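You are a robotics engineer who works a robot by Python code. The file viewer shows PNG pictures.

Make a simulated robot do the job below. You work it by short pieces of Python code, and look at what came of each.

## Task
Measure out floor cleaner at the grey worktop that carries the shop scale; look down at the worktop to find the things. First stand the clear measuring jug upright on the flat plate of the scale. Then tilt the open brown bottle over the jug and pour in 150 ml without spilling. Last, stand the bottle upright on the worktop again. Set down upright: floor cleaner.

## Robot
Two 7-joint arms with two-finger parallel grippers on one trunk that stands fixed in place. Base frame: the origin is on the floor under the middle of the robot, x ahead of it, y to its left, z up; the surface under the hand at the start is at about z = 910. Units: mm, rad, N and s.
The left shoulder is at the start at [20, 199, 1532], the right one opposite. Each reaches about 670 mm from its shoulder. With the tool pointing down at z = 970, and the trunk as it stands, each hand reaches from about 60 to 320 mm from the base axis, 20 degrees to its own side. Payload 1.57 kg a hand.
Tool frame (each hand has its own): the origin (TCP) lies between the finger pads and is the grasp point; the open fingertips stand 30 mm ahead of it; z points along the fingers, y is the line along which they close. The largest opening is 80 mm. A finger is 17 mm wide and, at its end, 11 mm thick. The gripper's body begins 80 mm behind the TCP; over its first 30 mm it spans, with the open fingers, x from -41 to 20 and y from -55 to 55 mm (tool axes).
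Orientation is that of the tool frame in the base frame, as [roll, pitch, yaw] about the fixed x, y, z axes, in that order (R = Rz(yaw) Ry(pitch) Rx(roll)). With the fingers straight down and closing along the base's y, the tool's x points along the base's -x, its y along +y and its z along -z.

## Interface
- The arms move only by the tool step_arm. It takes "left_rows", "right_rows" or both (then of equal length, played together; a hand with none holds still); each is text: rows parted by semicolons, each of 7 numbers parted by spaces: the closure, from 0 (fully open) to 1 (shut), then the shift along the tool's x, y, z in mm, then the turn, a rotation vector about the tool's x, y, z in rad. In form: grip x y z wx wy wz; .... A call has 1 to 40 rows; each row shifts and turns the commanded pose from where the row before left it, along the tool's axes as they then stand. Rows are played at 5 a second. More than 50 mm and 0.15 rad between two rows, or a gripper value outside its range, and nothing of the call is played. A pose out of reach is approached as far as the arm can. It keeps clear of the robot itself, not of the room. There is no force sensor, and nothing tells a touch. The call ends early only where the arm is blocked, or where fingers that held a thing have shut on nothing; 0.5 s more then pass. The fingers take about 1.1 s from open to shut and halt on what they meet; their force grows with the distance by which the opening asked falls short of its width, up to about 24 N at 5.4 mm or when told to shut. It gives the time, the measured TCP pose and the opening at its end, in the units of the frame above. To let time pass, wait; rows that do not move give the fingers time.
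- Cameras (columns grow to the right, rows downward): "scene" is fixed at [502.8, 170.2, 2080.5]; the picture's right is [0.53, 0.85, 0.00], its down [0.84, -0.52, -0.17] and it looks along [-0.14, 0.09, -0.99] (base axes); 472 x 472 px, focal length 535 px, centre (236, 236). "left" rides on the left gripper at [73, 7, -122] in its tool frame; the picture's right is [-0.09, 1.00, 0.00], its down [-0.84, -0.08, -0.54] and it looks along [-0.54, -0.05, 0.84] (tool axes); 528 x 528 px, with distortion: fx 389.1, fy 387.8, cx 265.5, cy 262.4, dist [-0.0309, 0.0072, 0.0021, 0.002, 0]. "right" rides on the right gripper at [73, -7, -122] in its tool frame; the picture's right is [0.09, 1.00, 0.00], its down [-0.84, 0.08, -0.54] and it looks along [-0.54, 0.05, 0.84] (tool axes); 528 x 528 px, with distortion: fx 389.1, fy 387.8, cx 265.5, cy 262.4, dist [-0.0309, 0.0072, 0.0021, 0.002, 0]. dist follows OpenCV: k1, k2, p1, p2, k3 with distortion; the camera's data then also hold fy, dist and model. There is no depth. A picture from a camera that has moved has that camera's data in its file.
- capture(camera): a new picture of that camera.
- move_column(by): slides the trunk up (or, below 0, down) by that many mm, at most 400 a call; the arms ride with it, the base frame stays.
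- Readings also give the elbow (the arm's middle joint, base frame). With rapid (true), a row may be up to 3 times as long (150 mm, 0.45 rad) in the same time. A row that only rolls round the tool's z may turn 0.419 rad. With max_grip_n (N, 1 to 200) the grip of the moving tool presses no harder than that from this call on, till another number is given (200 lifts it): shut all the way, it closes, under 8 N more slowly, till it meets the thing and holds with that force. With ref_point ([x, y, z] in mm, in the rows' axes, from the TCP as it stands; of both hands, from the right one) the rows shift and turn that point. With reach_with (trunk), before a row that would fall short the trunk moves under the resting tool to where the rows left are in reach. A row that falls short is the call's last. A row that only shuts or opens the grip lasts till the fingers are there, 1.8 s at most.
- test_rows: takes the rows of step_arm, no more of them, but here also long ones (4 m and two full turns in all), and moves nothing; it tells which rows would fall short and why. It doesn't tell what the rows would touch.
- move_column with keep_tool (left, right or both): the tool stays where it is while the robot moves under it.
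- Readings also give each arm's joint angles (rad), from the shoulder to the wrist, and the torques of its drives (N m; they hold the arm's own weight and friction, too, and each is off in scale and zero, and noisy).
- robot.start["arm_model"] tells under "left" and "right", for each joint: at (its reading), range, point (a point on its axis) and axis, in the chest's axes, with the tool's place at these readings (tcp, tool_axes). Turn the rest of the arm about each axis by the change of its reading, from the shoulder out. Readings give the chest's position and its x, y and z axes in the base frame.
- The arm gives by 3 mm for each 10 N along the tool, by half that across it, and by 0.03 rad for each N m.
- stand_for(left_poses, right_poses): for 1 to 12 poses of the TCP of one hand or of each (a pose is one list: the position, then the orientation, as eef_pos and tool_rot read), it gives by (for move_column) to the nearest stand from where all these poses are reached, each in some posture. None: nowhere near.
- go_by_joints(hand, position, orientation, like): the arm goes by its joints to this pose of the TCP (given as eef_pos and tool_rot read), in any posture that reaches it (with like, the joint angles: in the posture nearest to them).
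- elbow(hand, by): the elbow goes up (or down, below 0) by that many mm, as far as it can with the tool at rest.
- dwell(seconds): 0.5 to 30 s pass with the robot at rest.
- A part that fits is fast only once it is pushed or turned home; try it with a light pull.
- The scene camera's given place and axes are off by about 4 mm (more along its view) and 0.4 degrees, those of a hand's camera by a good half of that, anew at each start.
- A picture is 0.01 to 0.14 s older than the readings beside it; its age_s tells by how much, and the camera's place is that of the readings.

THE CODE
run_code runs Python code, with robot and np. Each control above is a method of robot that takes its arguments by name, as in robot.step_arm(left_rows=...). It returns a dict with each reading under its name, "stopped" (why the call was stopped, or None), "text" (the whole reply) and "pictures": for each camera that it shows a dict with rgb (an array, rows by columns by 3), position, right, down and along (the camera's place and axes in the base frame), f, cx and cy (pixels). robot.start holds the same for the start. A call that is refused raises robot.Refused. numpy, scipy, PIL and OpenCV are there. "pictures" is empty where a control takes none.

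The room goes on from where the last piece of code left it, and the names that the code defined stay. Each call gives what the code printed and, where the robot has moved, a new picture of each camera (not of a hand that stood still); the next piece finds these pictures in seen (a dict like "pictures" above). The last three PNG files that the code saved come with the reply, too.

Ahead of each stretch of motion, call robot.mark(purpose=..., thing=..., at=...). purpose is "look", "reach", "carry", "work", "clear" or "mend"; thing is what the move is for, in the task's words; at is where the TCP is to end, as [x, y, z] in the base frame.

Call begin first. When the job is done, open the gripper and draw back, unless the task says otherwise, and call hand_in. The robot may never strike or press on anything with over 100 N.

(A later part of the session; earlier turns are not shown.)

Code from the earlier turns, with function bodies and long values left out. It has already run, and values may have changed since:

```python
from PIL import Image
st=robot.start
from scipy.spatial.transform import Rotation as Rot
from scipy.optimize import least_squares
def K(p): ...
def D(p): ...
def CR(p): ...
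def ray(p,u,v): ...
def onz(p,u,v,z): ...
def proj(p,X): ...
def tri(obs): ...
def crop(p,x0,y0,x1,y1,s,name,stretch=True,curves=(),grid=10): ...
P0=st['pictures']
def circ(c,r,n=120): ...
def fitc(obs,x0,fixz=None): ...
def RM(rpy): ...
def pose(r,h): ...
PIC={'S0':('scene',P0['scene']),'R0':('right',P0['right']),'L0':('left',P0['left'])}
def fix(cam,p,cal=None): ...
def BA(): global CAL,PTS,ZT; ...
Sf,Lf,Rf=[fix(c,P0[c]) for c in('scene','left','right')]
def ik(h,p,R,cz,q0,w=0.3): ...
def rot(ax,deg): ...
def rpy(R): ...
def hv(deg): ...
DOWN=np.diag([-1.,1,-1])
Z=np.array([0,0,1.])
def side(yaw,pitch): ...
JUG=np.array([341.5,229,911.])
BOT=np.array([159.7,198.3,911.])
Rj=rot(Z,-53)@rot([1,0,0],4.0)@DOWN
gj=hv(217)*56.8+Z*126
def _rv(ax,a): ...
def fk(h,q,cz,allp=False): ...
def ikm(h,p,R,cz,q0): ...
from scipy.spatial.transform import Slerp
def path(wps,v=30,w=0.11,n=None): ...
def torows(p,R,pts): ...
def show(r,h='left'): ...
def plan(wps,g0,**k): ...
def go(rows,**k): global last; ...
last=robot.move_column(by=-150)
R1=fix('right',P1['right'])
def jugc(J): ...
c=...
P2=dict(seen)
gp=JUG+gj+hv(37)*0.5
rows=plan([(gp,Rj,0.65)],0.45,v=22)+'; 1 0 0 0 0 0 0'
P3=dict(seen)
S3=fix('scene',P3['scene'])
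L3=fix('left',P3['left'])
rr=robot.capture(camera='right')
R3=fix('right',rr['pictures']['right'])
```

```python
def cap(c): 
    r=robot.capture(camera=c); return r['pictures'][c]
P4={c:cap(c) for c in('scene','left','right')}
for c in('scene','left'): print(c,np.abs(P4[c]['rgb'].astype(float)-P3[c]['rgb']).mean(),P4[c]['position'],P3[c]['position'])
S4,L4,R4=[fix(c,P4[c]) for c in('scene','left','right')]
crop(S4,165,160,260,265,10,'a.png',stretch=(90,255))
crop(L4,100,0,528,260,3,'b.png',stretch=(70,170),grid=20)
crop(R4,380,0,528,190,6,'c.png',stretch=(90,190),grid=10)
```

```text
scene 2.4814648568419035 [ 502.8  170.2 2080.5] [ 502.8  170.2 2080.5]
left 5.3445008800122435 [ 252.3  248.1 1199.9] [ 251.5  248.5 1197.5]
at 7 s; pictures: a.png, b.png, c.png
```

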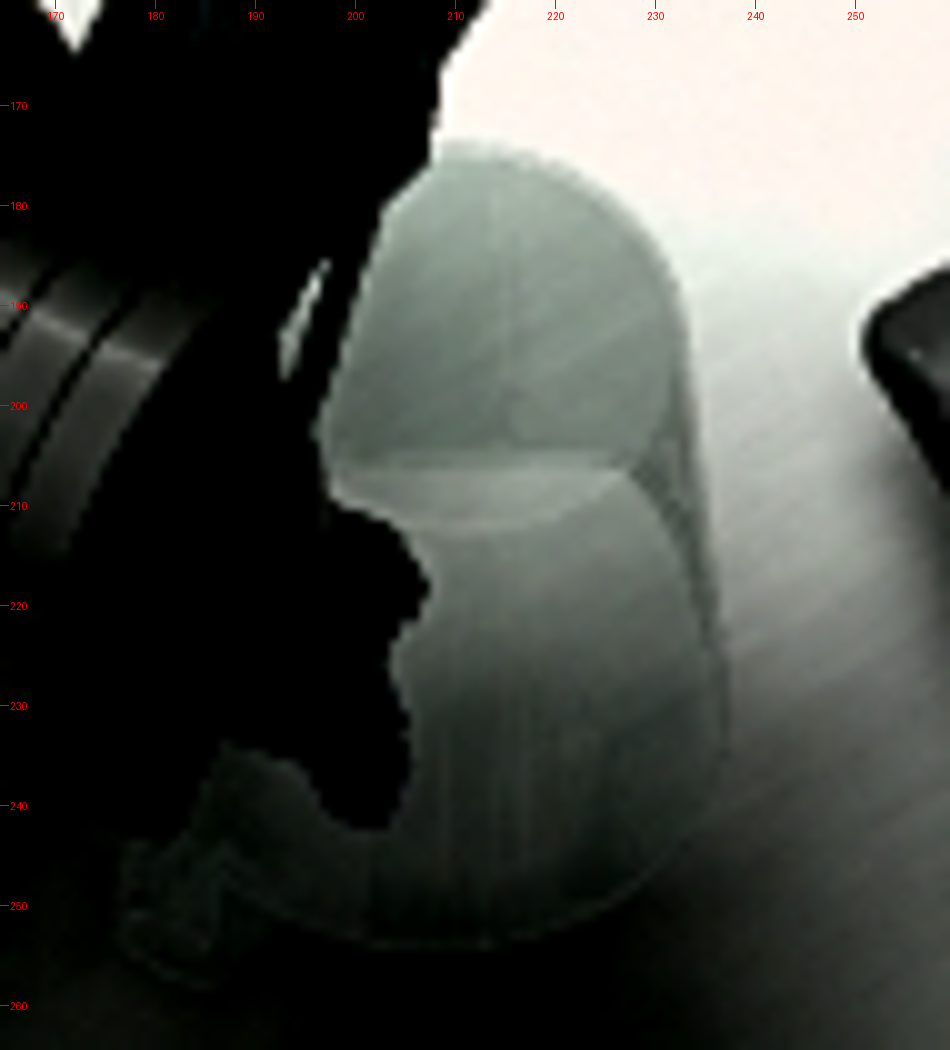

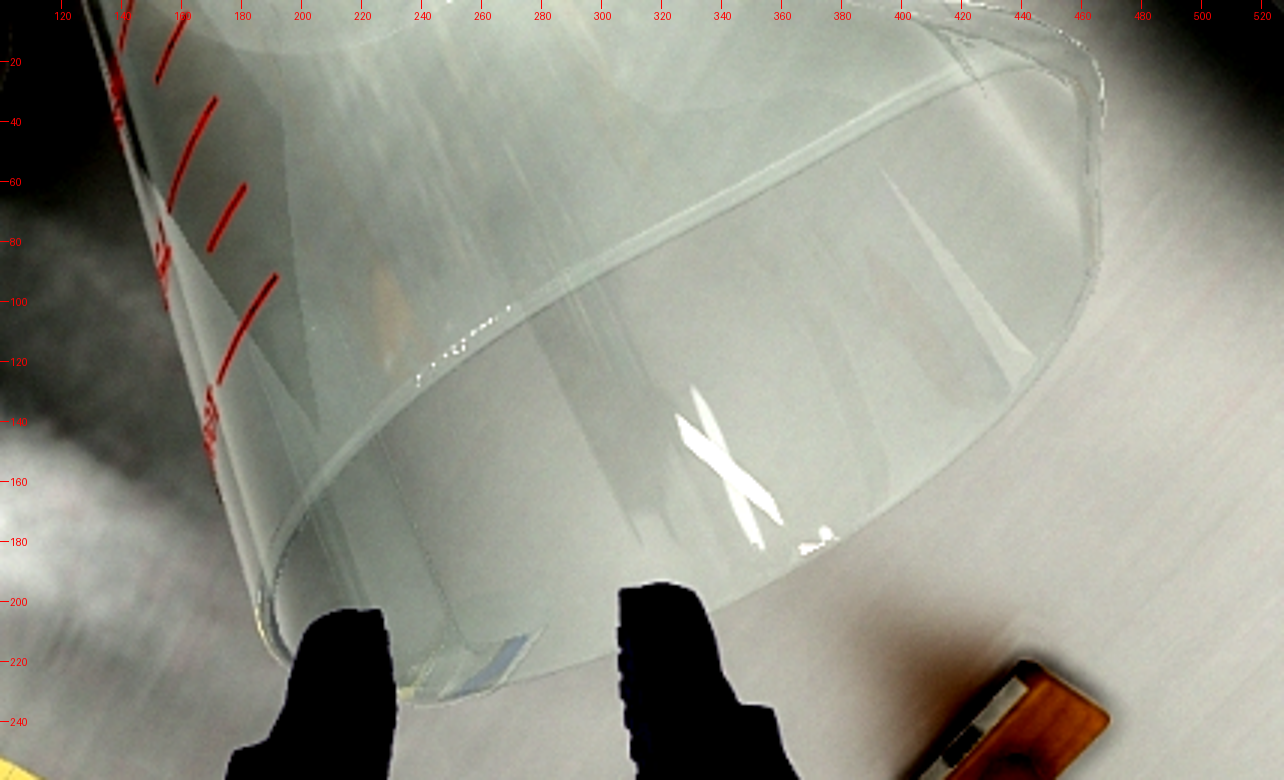

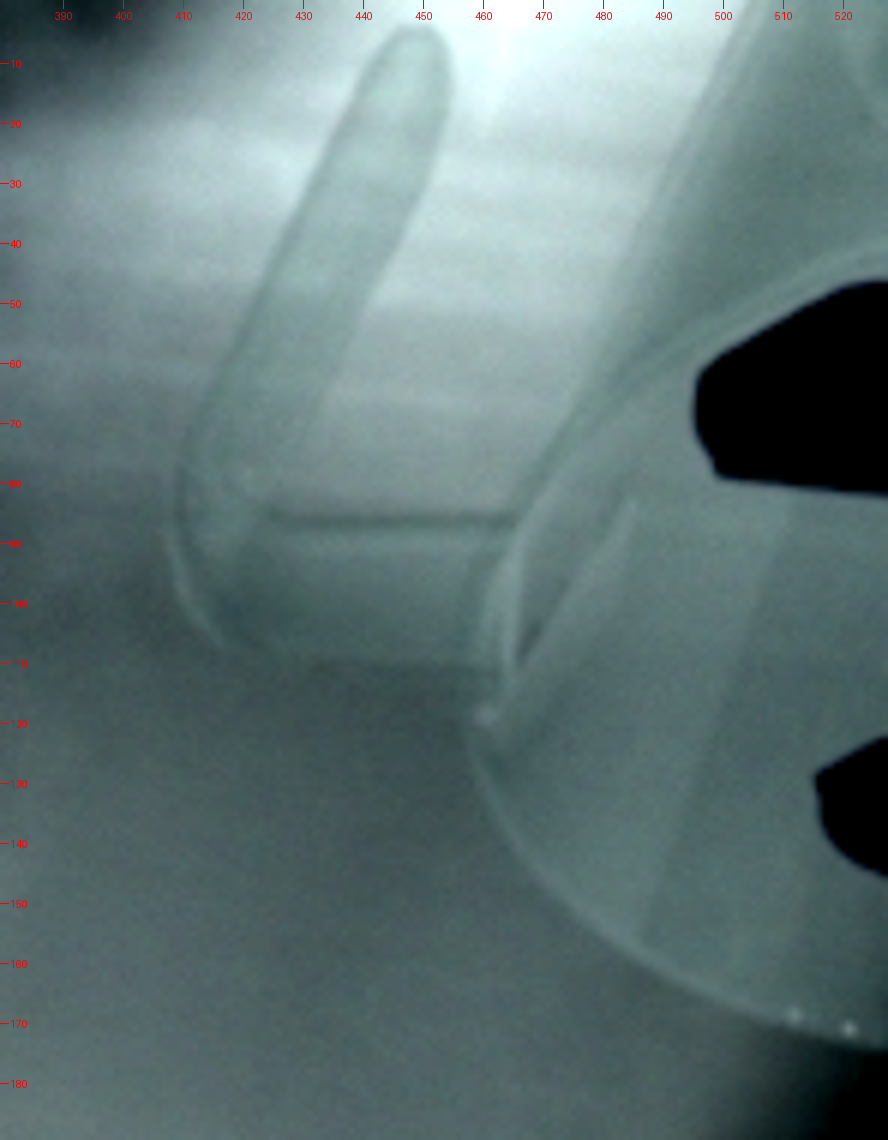

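```python
import time
time.sleep(1)
r=robot.capture(camera='left'); print({k:v for k,v in r.items() if k!='pictures'})
print(np.abs(r['pictures']['left']['rgb'].astype(float)-P4['left']['rgb']).mean())
def circ3(c,a,r,n=120):
    a=a/np.linalg.norm(a);e1=np.cross(a,[0.3,1,0.1]);e1/=np.linalg.norm(e1);e2=np.cross(a,e1);t=np.linspace(0,2*np.pi,n,endpoint=False)
    return c+r*(np.outer(np.cos(t),e1)+np.outer(np.sin(t),e2))
def axv(tilt,az): return hv(az)*np.sin(np.radians(tilt))+Z*np.cos(np.radians(tilt))
def dcurve(uv,pt):
    a=uv;b=np.roll(uv,-1,0);t=np.clip(((pt-a)*(b-a)).sum(1)/((b-a)**2).sum(1),0,1);return np.linalg.norm(a+(b-a)*t[:,None]-pt,axis=1).min()
def fitjug(rimo,baseo,x0):
    def f(x):
        a=axv(x[3],x[4]);r=[]
        for o,h,rad in((rimo,140,59),(baseo,2,48.5)):
            C=circ3(x[:3]+a*h,a,rad)
            for p,u,v in o: r.append(dcurve(proj(p,C),np.array([u,v])))
        return r
    s=least_squares(f,x0); return s.x,s.fun.round(1)
rimo=[(S4,237.5,232),(S4,228,248.5),(S4,210,254.5),(S4,193,251),(S4,202,205),
 (L4,186,203),(L4,195,221),(L4,203,160),(L4,238,125),(L4,270,101),(L4,300,218),(L4,350,196),(L4,400,166),(L4,440,129),(L4,460,101),
 (R4,458,122),(R4,466,144),(R4,490,162),(R4,521,173),(R4,464,90),(R4,485,60),(R4,520,41)]
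baseo=[(S4,210,174),(S4,225,179.5),(S4,232,191),(S4,212,212.3),(S4,224,208.5),(L4,197,18),(L4,230,10),(L4,173,9),(R4,521,5),(R4,526,18)]
x,res=fitjug(rimo,baseo,[240,270,940,35,-35]);print(x.round(1),res)
a=axv(x[3],x[4]);print('rim centre',x[:3]+140*a,'lowest base',circ3(x[:3],a,48.5)[:,2].min(),'rim z',circ3(x[:3]+140*a,a,59)[:,2].min(),circ3(x[:3]+140*a,a,59)[:,2].max())
print('handle tip',tri([(R4,448,8),(L4,200,110)]),'bend',tri([(R4,413,95),(L4,245,228),(S4,181,254)]))
cv=[(circ3(x[:3]+a*140,a,59),(255,0,0)),(circ3(x[:3]+a*2,a,48.5),(0,0,255))]
crop(S4,150,160,260,275,9,'a.png',stretch=(40,200),curves=cv)
crop(fix('left',r['pictures']['left']),100,0,528,260,3,'b.png',stretch=(70,170),grid=20,curves=cv)
crop(R4,380,0,528,190,6,'c.png',stretch=(90,190),grid=10,curves=cv)
```

```text
{'stopped': None, 'text': 'taken', 'taken': ''}
1.4224214206458525
[229.8 275.5 947.4  44.9 -32.9] [0.1 0.4 0.6 0.6 0.3 0.  1.  0.2 0.1 0.8 1.5 0.6 0.6 1.5 2.  0.3 3.1 1.8
 1.1 2.1 0.4 1.3 0.3 0.5 1.2 0.5 1.1 1.4 0.6 3.2 0.9 0.4]
rim centre [ 312.75355883  221.89785787 1046.58848679] lowest base 913.1413777524167 rim z 1004.9730786079402 1088.2038949807084
handle tip (array([261.9, 185.8, 916.1]), [[-0.7, 5.2], [-5.2, -2.0]]) bend (array([317.7, 151.7, 985.7]), [[2.0, -1.7], [-1.3, 0.4], [0.3, 0.9]])
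at 7 s; pictures: a.png, b.png, c.png
```

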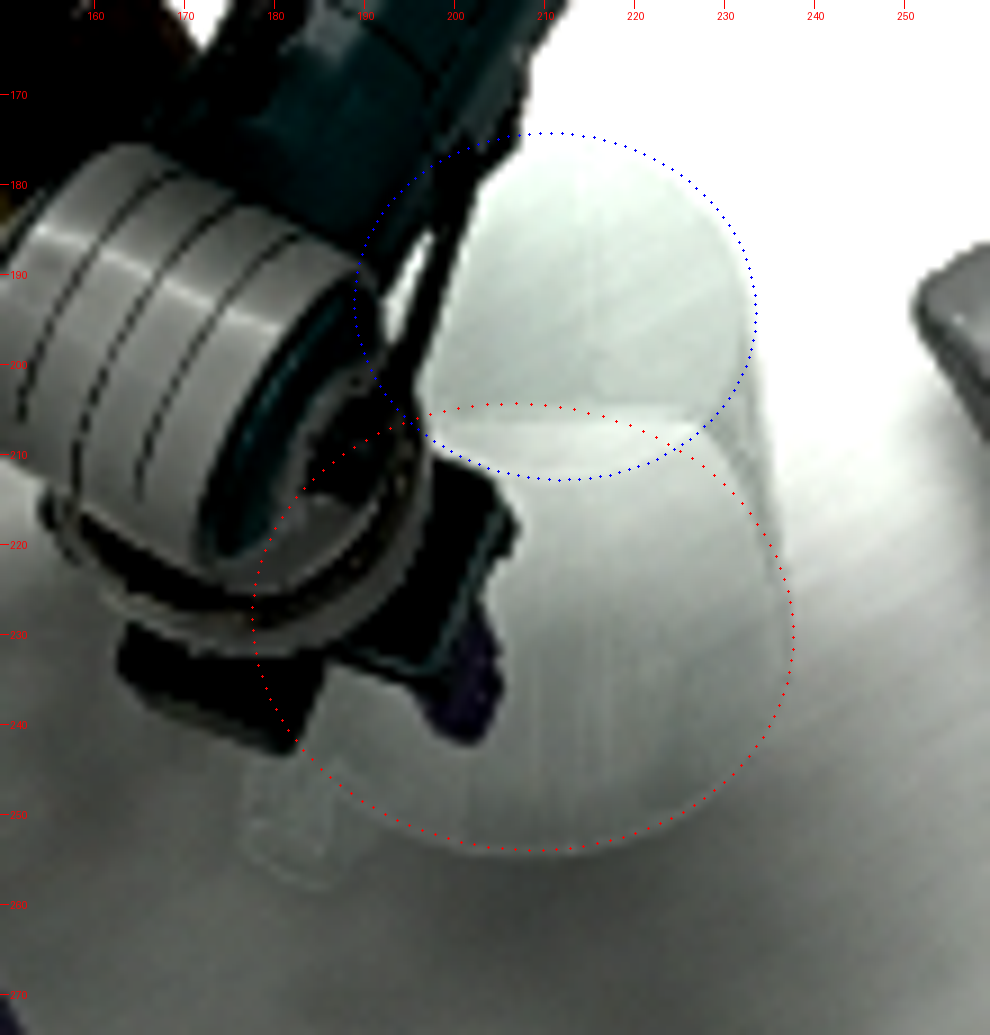

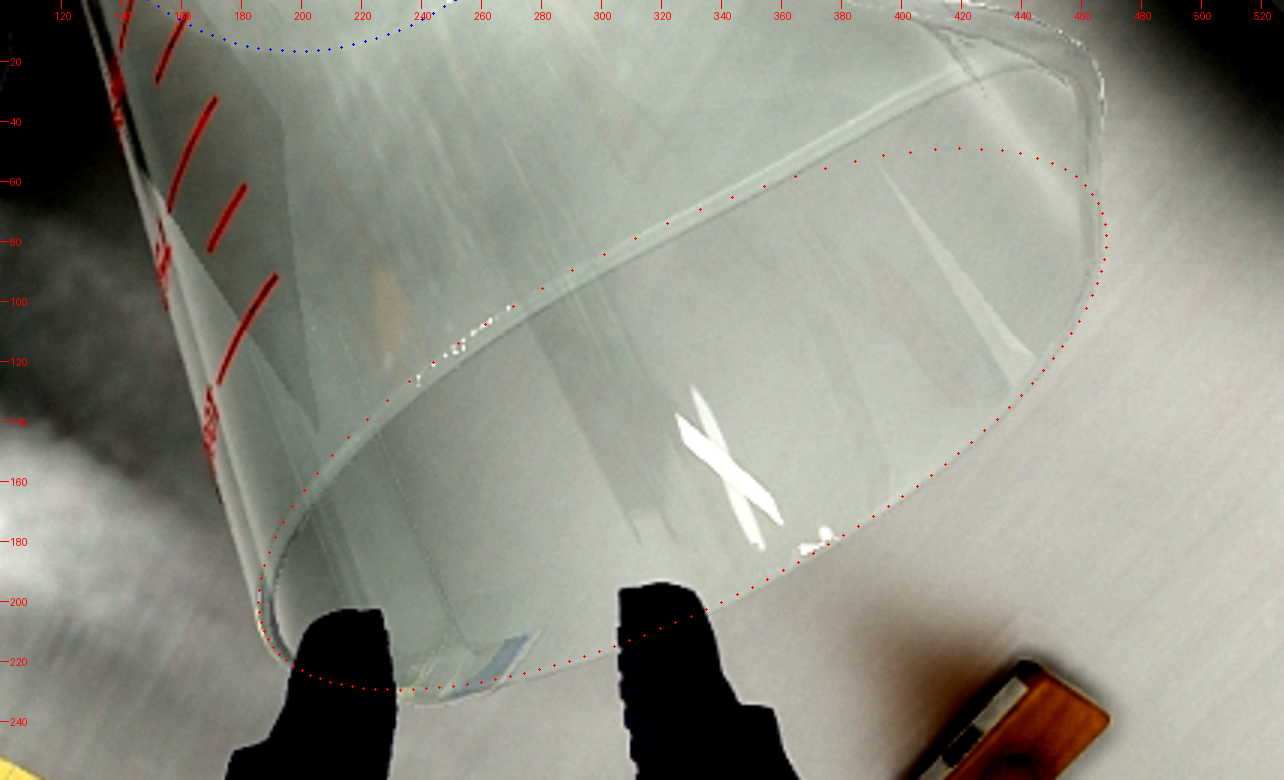

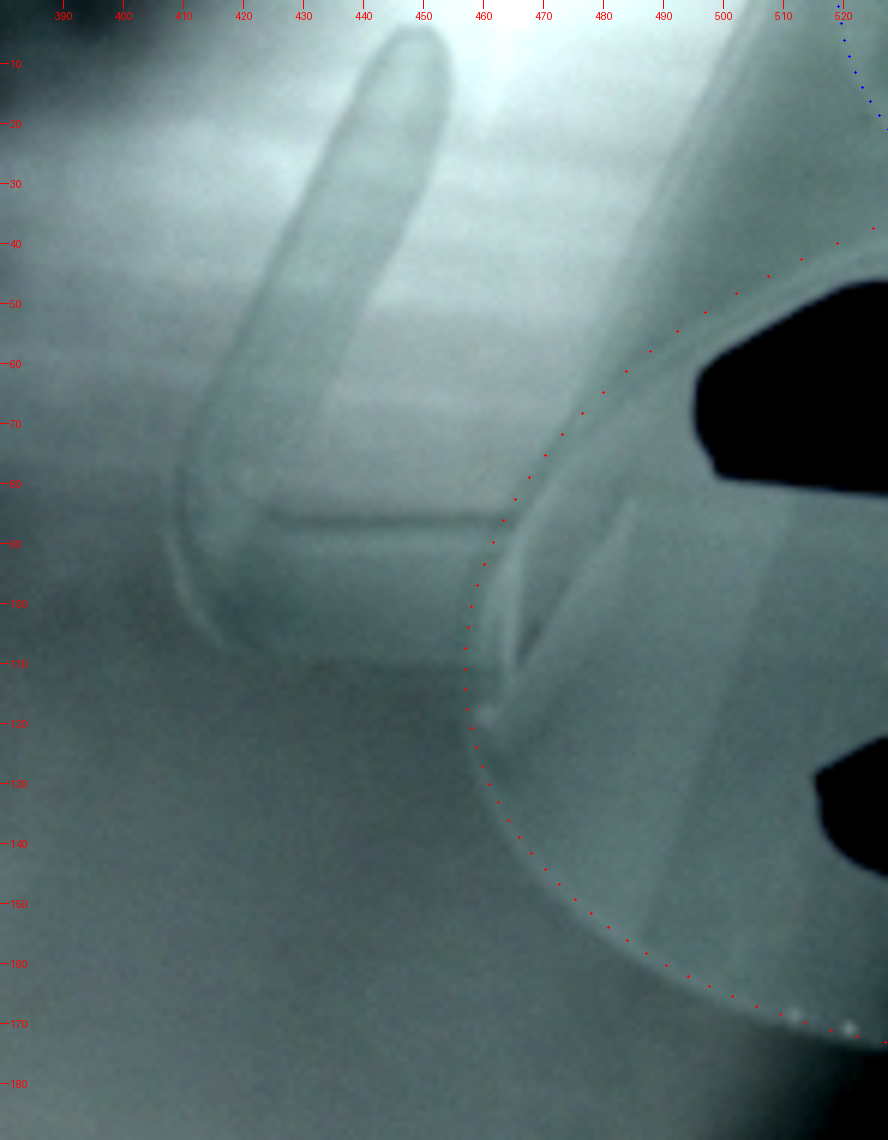

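```python
XT=x.copy()
p0_,R0_=pose(st,'left'); camoff=R0_.T@(P0['left']['position']-p0_); camrot=R0_.T@CR(P0['left'])
def tool_from_cam(c):
    R=CR(c)@camrot.T; U,_,Vt=np.linalg.svd(R);R=U@Vt; return c['position']-R@camoff,R
pT,RT=tool_from_cam(P4['left']); print(pT,rpy(RT), tool_from_cam(P3['left'])[0])
a=axv(XT[3],XT[4])
for y in(-27,-16,16,27):
    for xx in(-8,8):
        q=pT+RT@[xx,y,30]; d=q-XT[:3]; print(y,xx,q.round(1),'h',(d@a).round(1),'r',np.linalg.norm(d-(d@a)*a).round(1))
# handle profile in the upright jug: cut rays with the handle's plane
def onplane(p,u,v,o,n):
    c,d=ray(p,u,v); return c+d*((o-c)@n)/(d@n)
er=hv(-54.5);n=np.cross(Z,er)
for nm,p,u,v in[('tip',R1,378,168),('tip',Rf,349,128),('tip',Sf,205,289),('root',R1,461,197),('mid',R1,430,213),('bend',R1,408,214)]:
    q=onplane(p,u,v,JUG,n)-JUG; print(nm,(q@er).round(1),q[2].round(1))
print(tri([(R1,378,168),(Rf,349,128),(Sf,205,289)]))
L2=fix('left',P2['left'])
crop(L2,250,0,528,300,4,'a.png',stretch=(110,165),grid=20)
crop(L4,150,60,350,260,5,'b.png',stretch=(85,150),grid=10)
```

```text
[ 300.97399562  190.72766894 1081.20194703] [3.05627451 0.02702652 2.21965856] [ 301.01521435  190.48862768 1079.4623186 ]
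-27 -8 [ 286.9  169.  1049.2] h 146.9 r 58.6
-27 8 [ 277.3  181.7 1048.8] h 136.0 r 53.5
-16 -8 [ 295.7  175.6 1050.2] h 150.2 r 48.4
-16 8 [ 286.   188.3 1049.7] h 139.2 r 43.0
16 -8 [ 321.   194.9 1052.9] h 159.7 r 21.2
16 8 [ 311.3  207.7 1052.5] h 148.8 r 12.7
27 -8 [ 329.7  201.6 1053.8] h 163.0 r 15.0
27 8 [ 320.1  214.3 1053.4] h 152.1 r 3.4
tip 91.7 21.8
tip 91.4 12.3
tip 90.0 -32.2
root 57.2 131.8
mid 80.6 133.8
bend 93.4 122.3
(array([396.9, 156.3, 922.1]), [[-1.2, -1.4], [0.7, 1.6], [-0.2, -0.3]])
at 7 s; pictures: a.png, b.png
```

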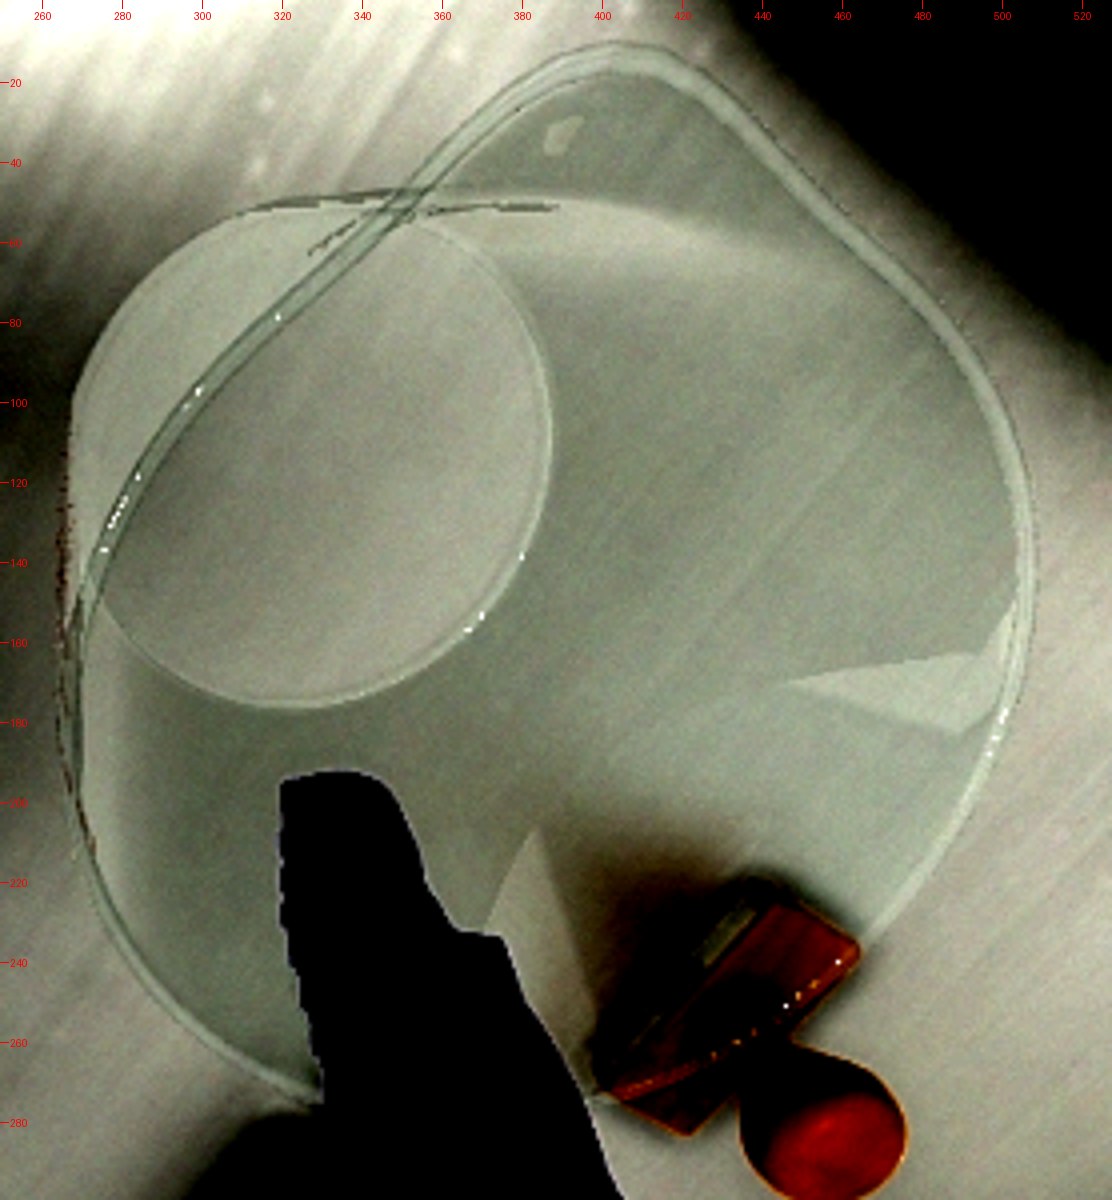

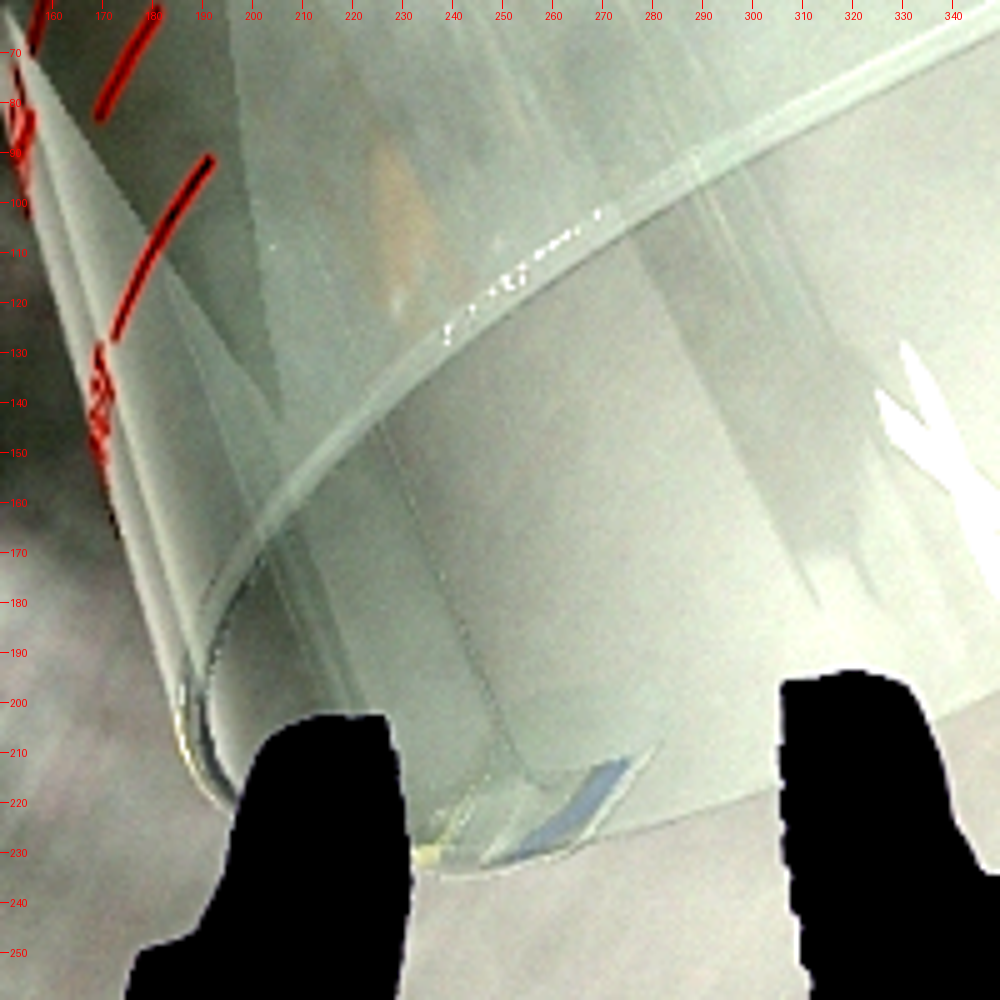

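```python
def cr(a,b): return np.stack([a[...,1]*b[...,2]-a[...,2]*b[...,1],a[...,2]*b[...,0]-a[...,0]*b[...,2],a[...,0]*b[...,1]-a[...,1]*b[...,0]],-1)
aJ=axv(XT[3],XT[4]); d=np.array([317.7,151.7,985.7])-XT[:3]; eJ=d-(d@aJ)*aJ; eJ/=np.linalg.norm(eJ)
RJ0=np.stack([eJ,np.cross(aJ,eJ),aJ],1)
FPTS=np.array([[xx,s*yy,zz,s] for s in(-1,1) for xx,yy,zz in[(8,0,30),(-8,0,30),(8,6,30),(-8,6,30),(8,10,25),(-8,10,25),(8,0,24)]],float)
def fing(p,R,op):
    q=FPTS[:,:3].copy(); q[:,1]+=FPTS[:,3]*op/2; return p+q@R.T
def simulate(trajs,pars,T,dt=4e-4):
    # trajs: list of functions t->(p,R,opening)
    ts=np.arange(0,T+.05,.02); F=np.array([[fing(*f(t)) for t in ts] for f in trajs])*1e-3
    F=np.repeat(F,len(pars),0); pr=np.tile(np.array(pars),(len(trajs),1)); N=len(pr)
    com=np.stack([pr[:,1],0*pr[:,0],pr[:,0]],1)*1e-3; mut=pr[:,2:3]; muf=pr[:,3:4]; m=.1; I=m*.058**2
    B=np.r_[circ([0,0,0],48.5,36),circ([0,0,140],59,8),[[92,5,24],[92,-5,24],[94,0,125]]]*1e-3
    B=B[None]-com[:,None]; R=np.tile(RJ0,(N,1,1)); X=(XT[:3]-[0,0,1.2]-aJ*1.0)*1e-3+com@RJ0.T; V=np.zeros((N,3));W=np.zeros((N,3))
    s1=np.zeros(B.shape);s2=np.zeros((N,len(FPTS),3));k=4000;c=4.; log=[];mind=np.full(N,1.);fmax=np.zeros(N)
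    def force(pen,nrm,v,s,mu):
        vn=(v*nrm).sum(-1);fn=np.where(pen>0,np.maximum(k*pen-c*vn,0),0);vt=v-vn[...,None]*nrm
        s=s+vt*dt;s=s-(s*nrm).sum(-1)[...,None]*nrm;s*=np.minimum(1,mu*fn/(k*np.linalg.norm(s,axis=-1)+1e-12))[...,None]
        ft=-k*s-1.5*vt;ft*=np.minimum(1,mu*fn/(np.linalg.norm(ft,axis=-1)+1e-12))[...,None]
        return fn[...,None]*nrm+ft,s
    for i in range(int(T/dt)):
        t=i*dt;j=int(t/.02);fv=(F[:,j+1]-F[:,j])/.02;fp=F[:,j]+fv*(t-ts[j])
        r=B@R.transpose(0,2,1);f1,s1=force(.911-X[:,None,2]-r[...,2],Z,V[:,None]+cr(W[:,None],r),s1,mut)
        r2=fp-X[:,None];l=r2@R+com[:,None];rad=np.hypot(l[...,0],l[...,1])+1e-9
        pt=.140-l[...,2];ps=.0485+.075*l[...,2]-rad;top=pt<ps
        nl=np.where(top[...,None],Z,np.stack([l[...,0]/rad,l[...,1]/rad,0*rad],-1))
        f2,s2=force(np.minimum(pt,ps),-nl@R.transpose(0,2,1),V[:,None]+cr(W[:,None],r2)-fv,s2,muf)
        V+=dt*((f1.sum(1)+f2.sum(1))/m-9.81*Z);W+=dt*((cr(r,f1).sum(1)+cr(r2,f2).sum(1))/I-0.3*W);X+=dt*V
        R=Rot.from_rotvec(W*dt).as_matrix()@R
        if i%50==0:
            mind=np.minimum(mind,np.linalg.norm((X[:,None]+r)[...,:2]-BOT[:2]*1e-3,axis=-1).min(1)-.031);fmax=np.maximum(fmax,np.linalg.norm(f2.sum(1),axis=1))
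            b=(X-(R@com[...,None])[...,0])*1e3
            log.append(np.c_[b,np.degrees(np.arccos(np.clip(R[:,2,2],-1,1))),np.degrees(np.arctan2(R[:,1,2],R[:,0,2])),np.degrees(np.arctan2(R[:,1,0],R[:,0,0]))])
    return np.array(log),mind*1e3,fmax
def mk(az,rise,L=60,Tm=1.6,t0=.3):
    def f(t):
        s=np.clip((t-t0)/Tm,0,1)*L; u=min(s/55,1)
        return pT+hv(az)*s+Z*rise*(1-(1-u)**2),RT,32
    return f
pars=[(h,5,mt,mf) for h in(58,70) for mt,mf in((.3,.7),(.4,1.),(.7,1.))]
cands=[(az,rs) for az in(115,135,150,170) for rs in(12,16,20)]
t0=time.time();log,mind,fmax=simulate([mk(*c) for c in cands],pars,2.8);print(time.time()-t0)
print('settled',log[14,:6].round(0))
for i,cn in enumerate(cands):
    print(cn,' | '.join(f'{log[-1,j,0]:.0f},{log[-1,j,1]:.0f} t{log[-1,j,3]:.0f} h{log[-1,j,5]:.0f} d{mind[j]:.0f} f{fmax[j]:.0f}' for j in range(i*6,i*6+6)))
```

```text
7.446086406707764
settled [[ 228.  285.  936.   31.  -36.  -84.]
 [ 240.  280.  945.   44.  -39.  -88.]
 [ 238.  280.  945.   44.  -38.  -87.]
 [ 240.  286.  947.   49.  -40. -102.]
 [ 240.  280.  945.   44.  -39.  -88.]
 [ 238.  280.  945.   44.  -38.  -87.]]
(115, 12) 216,303 t0 h-108 d-1 f3 | 234,289 t25 h-82 d25 f42 | 233,289 t25 h-82 d25 f42 | 251,331 t44 h-128 d14 f3 | 265,315 t34 h-136 d25 f20 | 234,290 t25 h-83 d25 f43
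(115, 16) 216,303 t0 h-108 d-1 f3 | 233,287 t24 h-79 d25 f14 | 232,287 t25 h-79 d25 f14 | 242,309 t34 h-110 d13 f15 | 277,316 t33 h-152 d17 f5 | 235,291 t26 h-85 d25 f15
(115, 20) 216,303 t0 h-108 d-1 f3 | 237,305 t11 h-81 d1 f4 | 221,285 t10 h-42 d-10 f4 | 244,308 t36 h-114 d11 f13 | 259,306 t35 h-125 d23 f5 | 270,311 t34 h-143 d25 f5
(135, 12) 216,303 t0 h-108 d-1 f3 | 232,287 t21 h-80 d25 f8 | 230,287 t21 h-79 d25 f8 | 243,319 t40 h-118 d7 f3 | 252,303 t32 h-116 d25 f14 | 231,287 t21 h-80 d25 f9
(135, 16) 216,303 t0 h-108 d-1 f3 | 231,296 t0 h-94 d-14 f4 | 233,298 t0 h-80 d-12 f4 | 243,312 t38 h-116 d6 f3 | 265,308 t35 h-137 d16 f4 | 271,309 t35 h-145 d12 f5
(135, 20) 216,303 t0 h-108 d-1 f3 | 227,292 t0 h-88 d-18 f4 | 219,286 t2 h-40 d-9 f4 | 239,306 t38 h-110 d4 f4 | 257,304 t36 h-125 d24 f4 | 260,305 t36 h-129 d24 f5
(150, 12) 216,303 t0 h-108 d-1 f3 | 232,294 t0 h-73 d-18 f4 | 221,289 t5 h-42 d-10 f4 | 250,315 t43 h-131 d2 f3 | 267,305 t37 h-139 d18 f4 | 258,302 t35 h-127 d23 f5
(150, 16) 216,303 t0 h-108 d-1 f3 | 228,293 t0 h-88 d-18 f4 | 220,285 t2 h-37 d-9 f4 | 223,294 t39 h-83 d1 f7 | 258,301 t37 h-126 d22 f4 | 267,302 t37 h-140 d16 f5
(150, 20) 216,303 t0 h-108 d-1 f3 | 227,293 t0 h-87 d-17 f4 | 219,285 t2 h-39 d-11 f4 | 223,291 t40 h-80 d0 f6 | 249,299 t40 h-114 d24 f4 | 253,300 t40 h-121 d23 f5
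(170, 12) 216,303 t0 h-108 d-1 f3 | 232,292 t0 h-81 d-18 f4 | 224,291 t3 h-53 d-10 f4 | 266,314 t57 h-167 d-21 f3 | 264,299 t44 h-136 d22 f4 | 267,299 t44 h-142 d20 f5
(170, 16) 216,303 t0 h-108 d-1 f3 | 260,296 t44 h-129 d24 f4 | 249,296 t35 h-112 d25 f4 | 265,312 t57 h-165 d-22 f3 | 266,301 t48 h-142 d12 f4 | 266,300 t48 h-142 d16 f5
(170, 20) 216,303 t0 h-108 d-1 f3 | 267,296 t47 h-142 d22 f4 | 256,294 t44 h-124 d25 f4 | 263,310 t57 h-162 d-23 f3 | 283,298 t52 h-170 d-11 f4 | 267,300 t50 h-144 d4 f5
at 7 s; pictures: none, as the robot has not moved
```

```python
FPTS=np.array([[xx,s*yy,zz,s] for s in(-1,1) for xx,yy,zz in[(8,0,30),(-8,0,30),(8,6,30),(-8,6,30),(8,10,25),(8,0,24)]],float)
rng=np.random.default_rng(0)
def sample():
    h=rng.uniform(50,74);off=rng.uniform(0,9);mt=rng.uniform(.3,.9);mf=rng.uniform(max(.5,mt),1.3);r0=rng.uniform(47.5,52)
    R=rot(Z,rng.normal(0,1.5))@rot(hv(XT[4]+90),rng.normal(0,.7))@RJ0;a=R[:,2];b=XT[:3]+np.r_[rng.normal(0,1.5,2),0]
    b[2]=911+r0*np.hypot(a[0],a[1])-.1;hh=np.r_[a[:2],0];hh/=np.linalg.norm(hh)
    b+=hh*(((fing(pT,RT,32)-b)@a).min()-140)/(hh@a)
    th=max((911-b[2]-(R@[92,y,0])[2])/a[2] for y in(-5,5))+(0 if rng.random()<.8 else 6)
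    return dict(h=h,off=off,mt=mt,mf=mf,r0=r0,R=R,b=b,th=th)
def simulate(trajs,smp,T,dt=4e-4):
    ts=np.arange(0,T+.05,.02); F=np.array([[fing(*f(t)) for t in ts] for f in trajs])*1e-3
    F=np.repeat(F,len(smp),0); sm=list(smp)*len(trajs); N=len(sm); g=lambda k:np.array([s[k] for s in sm])
    com=np.stack([g('off'),0*g('h'),g('h')],1)*1e-3; mut=g('mt')[:,None]; muf=g('mf')[:,None]; m=.1; I=m*.058**2
    B=np.array([np.r_[circ([0,0,0],s['r0'],40),circ([0,0,140],59,8),[[92,5,s['th']],[92,-5,s['th']],[94,9,125],[94,-9,125]]] for s in sm])*1e-3
    B=B-com[:,None]; R=g('R'); X=g('b')*1e-3+(R@com[...,None])[...,0]; V=np.zeros((N,3));W=np.zeros((N,3))
    s1=np.zeros(B.shape);s2=np.zeros((N,len(FPTS),3));k=4000;c=4.; log=[];mind=np.full(N,1.);fmax=np.zeros(N)
    def force(pen,nrm,v,s,mu):
        vn=(v*nrm).sum(-1);fn=np.where(pen>0,np.maximum(k*pen-c*vn,0),0);vt=v-vn[...,None]*nrm
        s=s+vt*dt;s=s-(s*nrm).sum(-1)[...,None]*nrm;s*=np.minimum(1,mu*fn/(k*np.linalg.norm(s,axis=-1)+1e-12))[...,None]
        ft=-k*s-1.5*vt;ft*=np.minimum(1,mu*fn/(np.linalg.norm(ft,axis=-1)+1e-12))[...,None]
        return fn[...,None]*nrm+ft,s
    for i in range(int(T/dt)):
        t=i*dt;j=int(t/.02);fv=(F[:,j+1]-F[:,j])/.02;fp=F[:,j]+fv*(t-ts[j])
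        r=B@R.transpose(0,2,1);f1,s1=force(.911-X[:,None,2]-r[...,2],Z,V[:,None]+cr(W[:,None],r),s1,mut)
        r2=fp-X[:,None];l=r2@R+com[:,None];rad=np.hypot(l[...,0],l[...,1])+1e-9
        pt=.140-l[...,2];ps=.0485+.075*l[...,2]-rad;top=pt<ps
        nl=np.where(top[...,None],Z,np.stack([l[...,0]/rad,l[...,1]/rad,0*rad],-1))
        f2,s2=force(np.minimum(pt,ps),-nl@R.transpose(0,2,1),V[:,None]+cr(W[:,None],r2)-fv,s2,muf)
        V+=dt*((f1.sum(1)+f2.sum(1))/m-9.81*Z);W+=dt*((cr(r,f1).sum(1)+cr(r2,f2).sum(1))/I-0.5*W);X+=dt*V
        R=Rot.from_rotvec(W*dt).as_matrix()@R
        if i%50==0:
            mind=np.minimum(mind,np.linalg.norm((X[:,None]+r)[...,:2]-BOT[:2]*1e-3,axis=-1).min(1)-.031);fmax=np.maximum(fmax,np.linalg.norm(f2.sum(1),axis=1))
            b=(X-(R@com[...,None])[...,0])*1e3
            log.append(np.c_[b,np.degrees(np.arccos(np.clip(R[:,2,2],-1,1))),np.degrees(np.arctan2(R[:,1,2],R[:,0,2])),np.degrees(np.arctan2(R[:,1,0],R[:,0,0]))])
    return np.array(log),mind*1e3,fmax
smp=[sample() for _ in range(120)]
log,_,_=simulate([lambda t:(pT,RT,32)],smp,1.2)
ok=(np.abs(log[-1,:,3]-log[0,:,3])<1.2)&(np.abs(log[-1,:,4]-log[0,:,4])<2.5)
good=[s for s,o in zip(smp,ok) if o][:24];print(ok.sum(),[(round(s['h']),round(s['mt'],1),round(s['mf'],1)) for s in good])
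C0=pT+RT@[8,-16-3,30]
def mk2(op,yaw,az,rise,dy=0,L=52,T1=1.6,T2=1.6):
    R1_=rot(Z,yaw)@DOWN; sl=Slerp([0,1],Rot.from_matrix([RT,R1_]))
    def f(t):
        u=np.clip((t-.1)/T1,0,1);w=np.clip((t-.1-T1)/T2,0,1);o=32+(op-32)*u;R=rot(Z,dy*w)@sl(u).as_matrix()
        C=C0+hv(az)*L*w+Z*rise*(1-(1-w*.85)**2)/(1-.15**2)
        return C-R@[8,-o/2-3,30],R,o
    return f
def report(cands,mkf,T):
    t0=time.time();log,mind,fmax=simulate([mkf(*c) for c in cands],good,T);n=len(good);print(round(time.time()-t0))
    for i,cn in enumerate(cands):
        e=log[-1,i*n:(i+1)*n];up=e[:,3]<8;print(cn,'up',up.sum(),'fallen',(e[:,3]>60).sum(),'of',n,'pos',np.median(e[up,:2],0).round() if up.any() else None,'handle',np.percentile(e[up,5],[10,50,90]).round() if up.any() else None,'d',np.percentile(mind[i*n:(i+1)*n],[0,20,50]).round(),'f',fmax[i*n:(i+1)*n].max().round())
report([(op,-33,az,rs) for op in(32,56,78) for az,rs in((147,13),(147,17),(130,15))],mk2,4.2)
```

```text
23 [(58, 0.9, 1.1), (52, 0.7, 1.0), (61, 0.7, 0.9), (53, 0.5, 0.7), (58, 0.8, 1.0), (50, 0.4, 1.3), (70, 0.8, 1.1), (56, 0.6, 1.1), (53, 0.5, 1.2), (53, 0.7, 0.8), (56, 0.8, 1.2), (55, 0.7, 0.9), (54, 0.9, 0.9), (56, 0.7, 0.9), (52, 0.8, 1.0), (52, 0.6, 0.8), (52, 0.7, 1.1), (52, 0.8, 0.9), (74, 0.8, 0.9), (70, 0.9, 1.2), (72, 0.8, 0.9), (56, 0.8, 0.8), (55, 0.8, 0.9)]
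27
(32, -33, 147, 13) up 18 fallen 0 of 23 pos [212. 283.] handle [-76. -53. -26.] d [-25. -16.  -5.] f 7.0
(32, -33, 147, 17) up 19 fallen 0 of 23 pos [211. 283.] handle [-78. -66. -13.] d [-30. -24. -17.] f 7.0
(32, -33, 130, 15) up 9 fallen 0 of 23 pos [213. 283.] handle [-82. -51. -15.] d [-22. -14.  18.] f 13.0
(56, -33, 147, 13) up 16 fallen 0 of 23 pos [213. 285.] handle [-76. -62. -33.] d [-30. -16.   2.] f 8.0
(56, -33, 147, 17) up 20 fallen 0 of 23 pos [212. 284.] handle [-76. -56. -16.] d [-30. -23. -16.] f 8.0
(56, -33, 130, 15) up 1 fallen 0 of 23 pos [212. 281.] handle [-41. -41. -41.] d [-16.  21.  23.] f 14.0
(78, -33, 147, 13) up 20 fallen 0 of 23 pos [214. 287.] handle [-80. -68. -42.] d [-27. -17. -10.] f 6.0
(78, -33, 147, 17) up 21 fallen 0 of 23 pos [211. 283.] handle [-75. -46. -30.] d [-27. -22. -17.] f 6.0
(78, -33, 130, 15) up 1 fallen 0 of 23 pos [214. 285.] handle [-49. -49. -49.] d [-16.  21.  23.] f 15.0
at 7 s; pictures: none, as the robot has not moved
```

```python
report([(op,yaw,az,14,dy) for op in(72,) for yaw in(-38,-33,-28) for az,dy in((142,0),(150,0),(158,0),(150,-8),(150,8))],mk2,4.8)
```

```text
52
(72, -38, 142, 14, 0) up 21 fallen 0 of 23 pos [212. 285.] handle [-76. -54. -14.] d [-30. -19. -14.] f 2.0
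(72, -38, 150, 14, 0) up 14 fallen 0 of 23 pos [214. 287.] handle [-80. -70. -39.] d [-22. -14.  10.] f 6.0
(72, -38, 158, 14, 0) up 8 fallen 0 of 23 pos [216. 286.] handle [-77. -75. -44.] d [-20.   9.  21.] f 12.0
(72, -38, 150, 14, -8) up 17 fallen 0 of 23 pos [213. 286.] handle [-78. -58. -20.] d [-25. -18. -10.] f 5.0
(72, -38, 150, 14, 8) up 10 fallen 0 of 23 pos [215. 286.] handle [-79. -73.  -8.] d [-12.   3.  21.] f 8.0
(72, -33, 142, 14, 0) up 21 fallen 0 of 23 pos [210. 279.] handle [-73. -30. -11.] d [-30. -24. -18.] f 7.0
(72, -33, 150, 14, 0) up 23 fallen 0 of 23 pos [212. 284.] handle [-78. -64. -23.] d [-29. -19. -11.] f 7.0
(72, -33, 158, 14, 0) up 7 fallen 0 of 23 pos [227. 290.] handle [-123.  -21.  162.] d [-26.  -3.  21.] f 7.0
(72, -33, 150, 14, -8) up 19 fallen 0 of 23 pos [210. 285.] handle [-77. -53. -10.] d [-24. -19. -14.] f 7.0
(72, -33, 150, 14, 8) up 21 fallen 0 of 23 pos [220. 287.] handle [-101.  -76.  -59.] d [-31. -14.  -2.] f 8.0
(72, -28, 142, 14, 0) up 5 fallen 0 of 23 pos [214. 257.] handle [-52. -17.  27.] d [-31.   3.  22.] f 32.0
(72, -28, 150, 14, 0) up 22 fallen 0 of 23 pos [219. 288.] handle [-88. -75. -19.] d [-25. -17.  -7.] f 32.0
(72, -28, 158, 14, 0) up 15 fallen 0 of 23 pos [216. 284.] handle [-106.  -70.  -26.] d [-28. -21.   1.] f 32.0
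(72, -28, 150, 14, -8) up 22 fallen 0 of 23 pos [212. 283.] handle [-73. -55. -32.] d [-29. -23. -15.] f 32.0
(72, -28, 150, 14, 8) up 22 fallen 0 of 23 pos [218. 291.] handle [-87. -75. -37.] d [-9. -1. 10.] f 33.0
at 7 s; pictures: none, as the robot has not moved
```

```python
last=robot.dwell(seconds=0.5); show(last)
pT,RT=pose(last,'left'); op0=last['left_opening']
C0=pT+RT@[8,-op0/2-3,30]; sl=Slerp([0,1],Rot.from_matrix([RT,rot(Z,-33.5)@DOWN])); n=12; pts=[]
for i in range(1,n+2):
    u=(i-1)/n; o=op0+(72-op0)*u; R=sl(u).as_matrix(); og=op0+(72-op0)*min(1,i/n)
    pts.append((C0+Z*0.7*min(1,i/2)-R@[8,-o/2-3,30],R,1-og/80))
assert np.linalg.norm(pT-[301,190.7,1081.2])<1.5 and 29<op0<35
robot.mark(purpose='mend',thing='clear measuring jug',at=list(map(float,pts[-1][0].round())))
go(torows(pT,RT,pts))
```

```text
t 7.7 stop None [300.3, 189.2, 1081.1] [3.057, 0.029, 2.218] open 32.1 
 q [0.901, 0.885, -1.155, 2.077, 1.066, -1.639, 0.157] tq [6.51, 1.73, 3.54, 1.5, -0.08, 0.01, 0.02] elbow [160.5, 370.5, 1280.7] chest [-0.2, -0.0, 1380.5]
Traceback (most recent call last):
  File "code20", line 8, in <module>
    assert np.linalg.norm(pT-[301,190.7,1081.2])<1.5 and 29<op0<35
           ^^^^^^^^^^^^^^^^^^^^^^^^^^^^^^^^^^^^^^^^^^^^^^^^^^^^^^^
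AssertionError
at 8 s; pictures: scene, left
```

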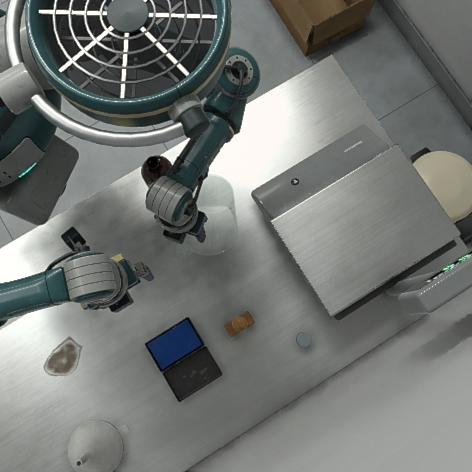

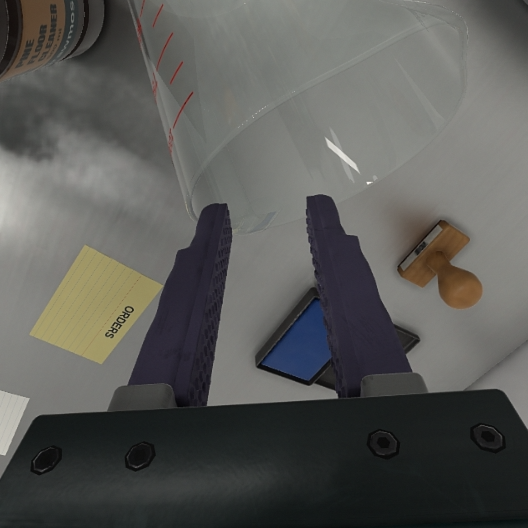

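```python
robot.mark(purpose='mend',thing='clear measuring jug',at=list(map(float,pts[-1][0].round())))
go(torows(pT,RT,pts))
P5={c:cap(c) for c in('right','scene','left')}
S5,L5,R5=[fix(c,P5[c]) for c in('scene','left','right')]
crop(L5,60,0,528,280,3,'b.png',stretch=(70,170),grid=20,curves=cv)
crop(R5,380,0,528,200,5,'c.png',stretch=(90,190),grid=10,curves=cv)
```

```text
t 10.8 stop None [313.7, 213.8, 1080.2] [-3.141, -0.001, 2.556] open 71.7 
 q [0.887, 0.906, -1.075, 1.923, 1.168, -1.641, 0.314] tq [6.42, 1.79, 3.55, 1.28, 0.01, -0.12, 0.0] elbow [154.2, 374.3, 1285.2] chest [-0.2, -0.0, 1380.5]
at 11 s; pictures: scene, left, b.png, c.png
```

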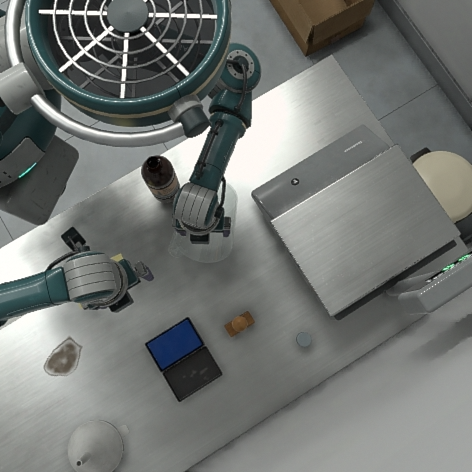

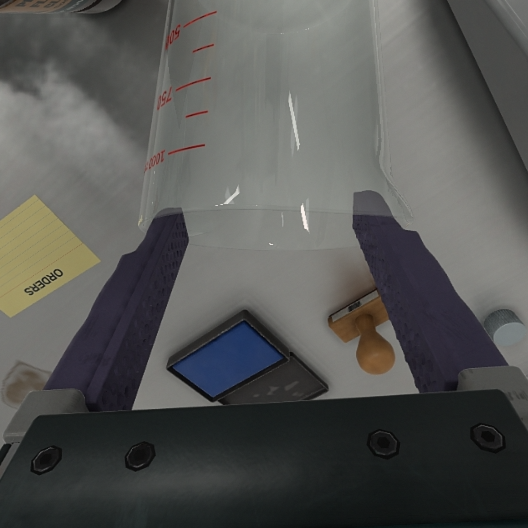

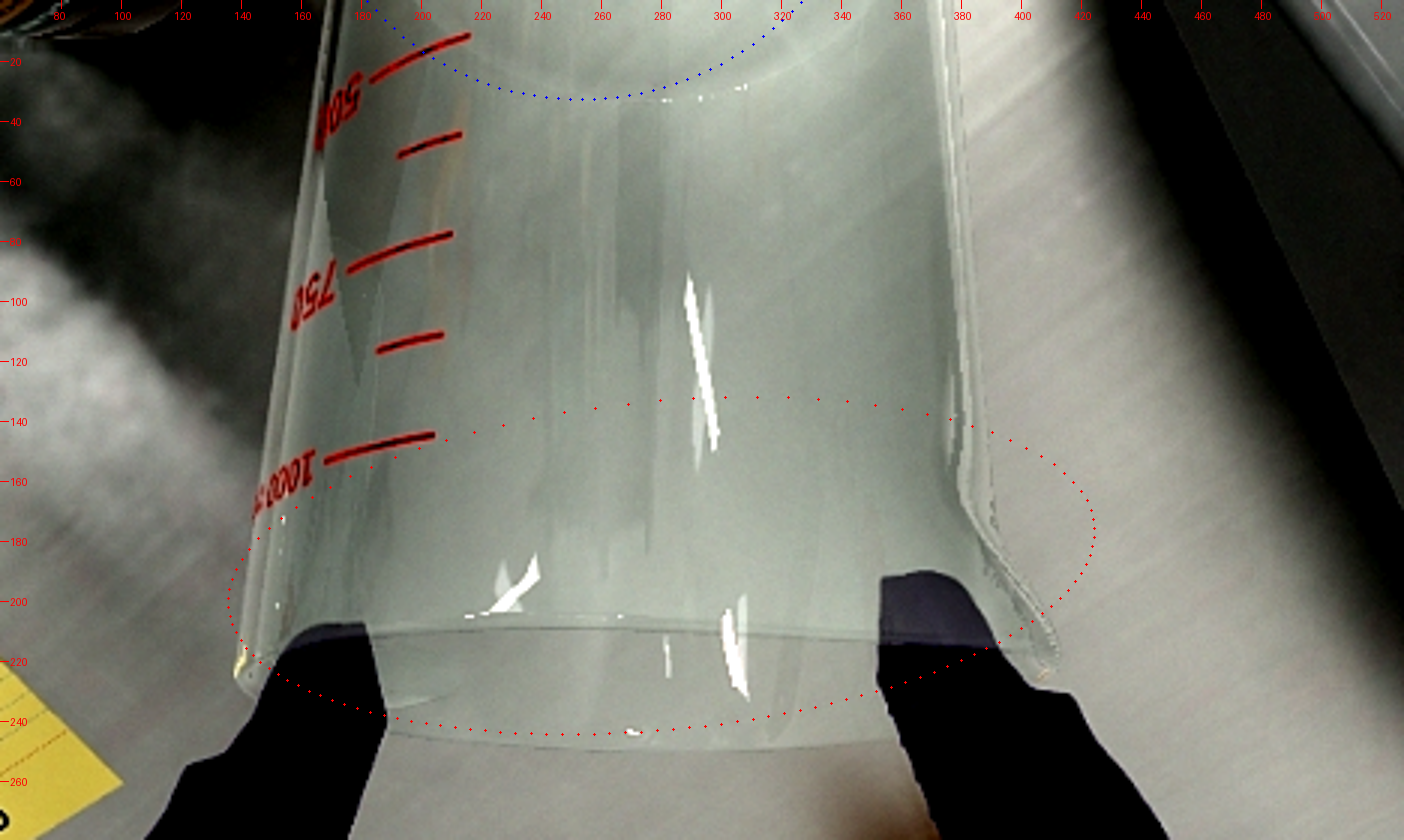

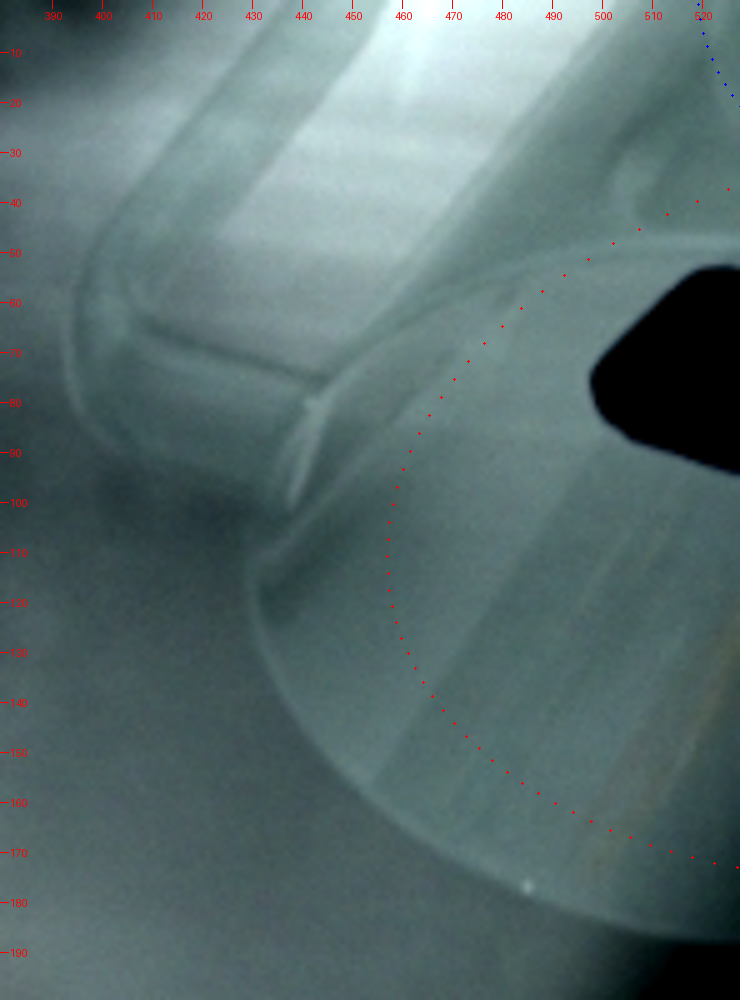

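```python
P6={c:cap(c) for c in('right','scene','left')}
print([np.abs(P6[c]['rgb'].astype(float)-P5[c]['rgb']).mean() for c in P6])
S6,L6,R6=[fix(c,P6[c]) for c in('scene','left','right')]
crop(S6,150,160,260,275,9,'a.png',stretch=(60,220))
crop(L6,110,0,440,280,4,'b.png',stretch=(80,160),grid=10)
crop(R6,380,0,528,200,5,'c.png',stretch=(90,190),grid=10)
```

```text
[np.float64(0.973776591674319), np.float64(0.796412668773341), np.float64(8.806342305632079)]
at 11 s; pictures: a.png, b.png, c.png
```

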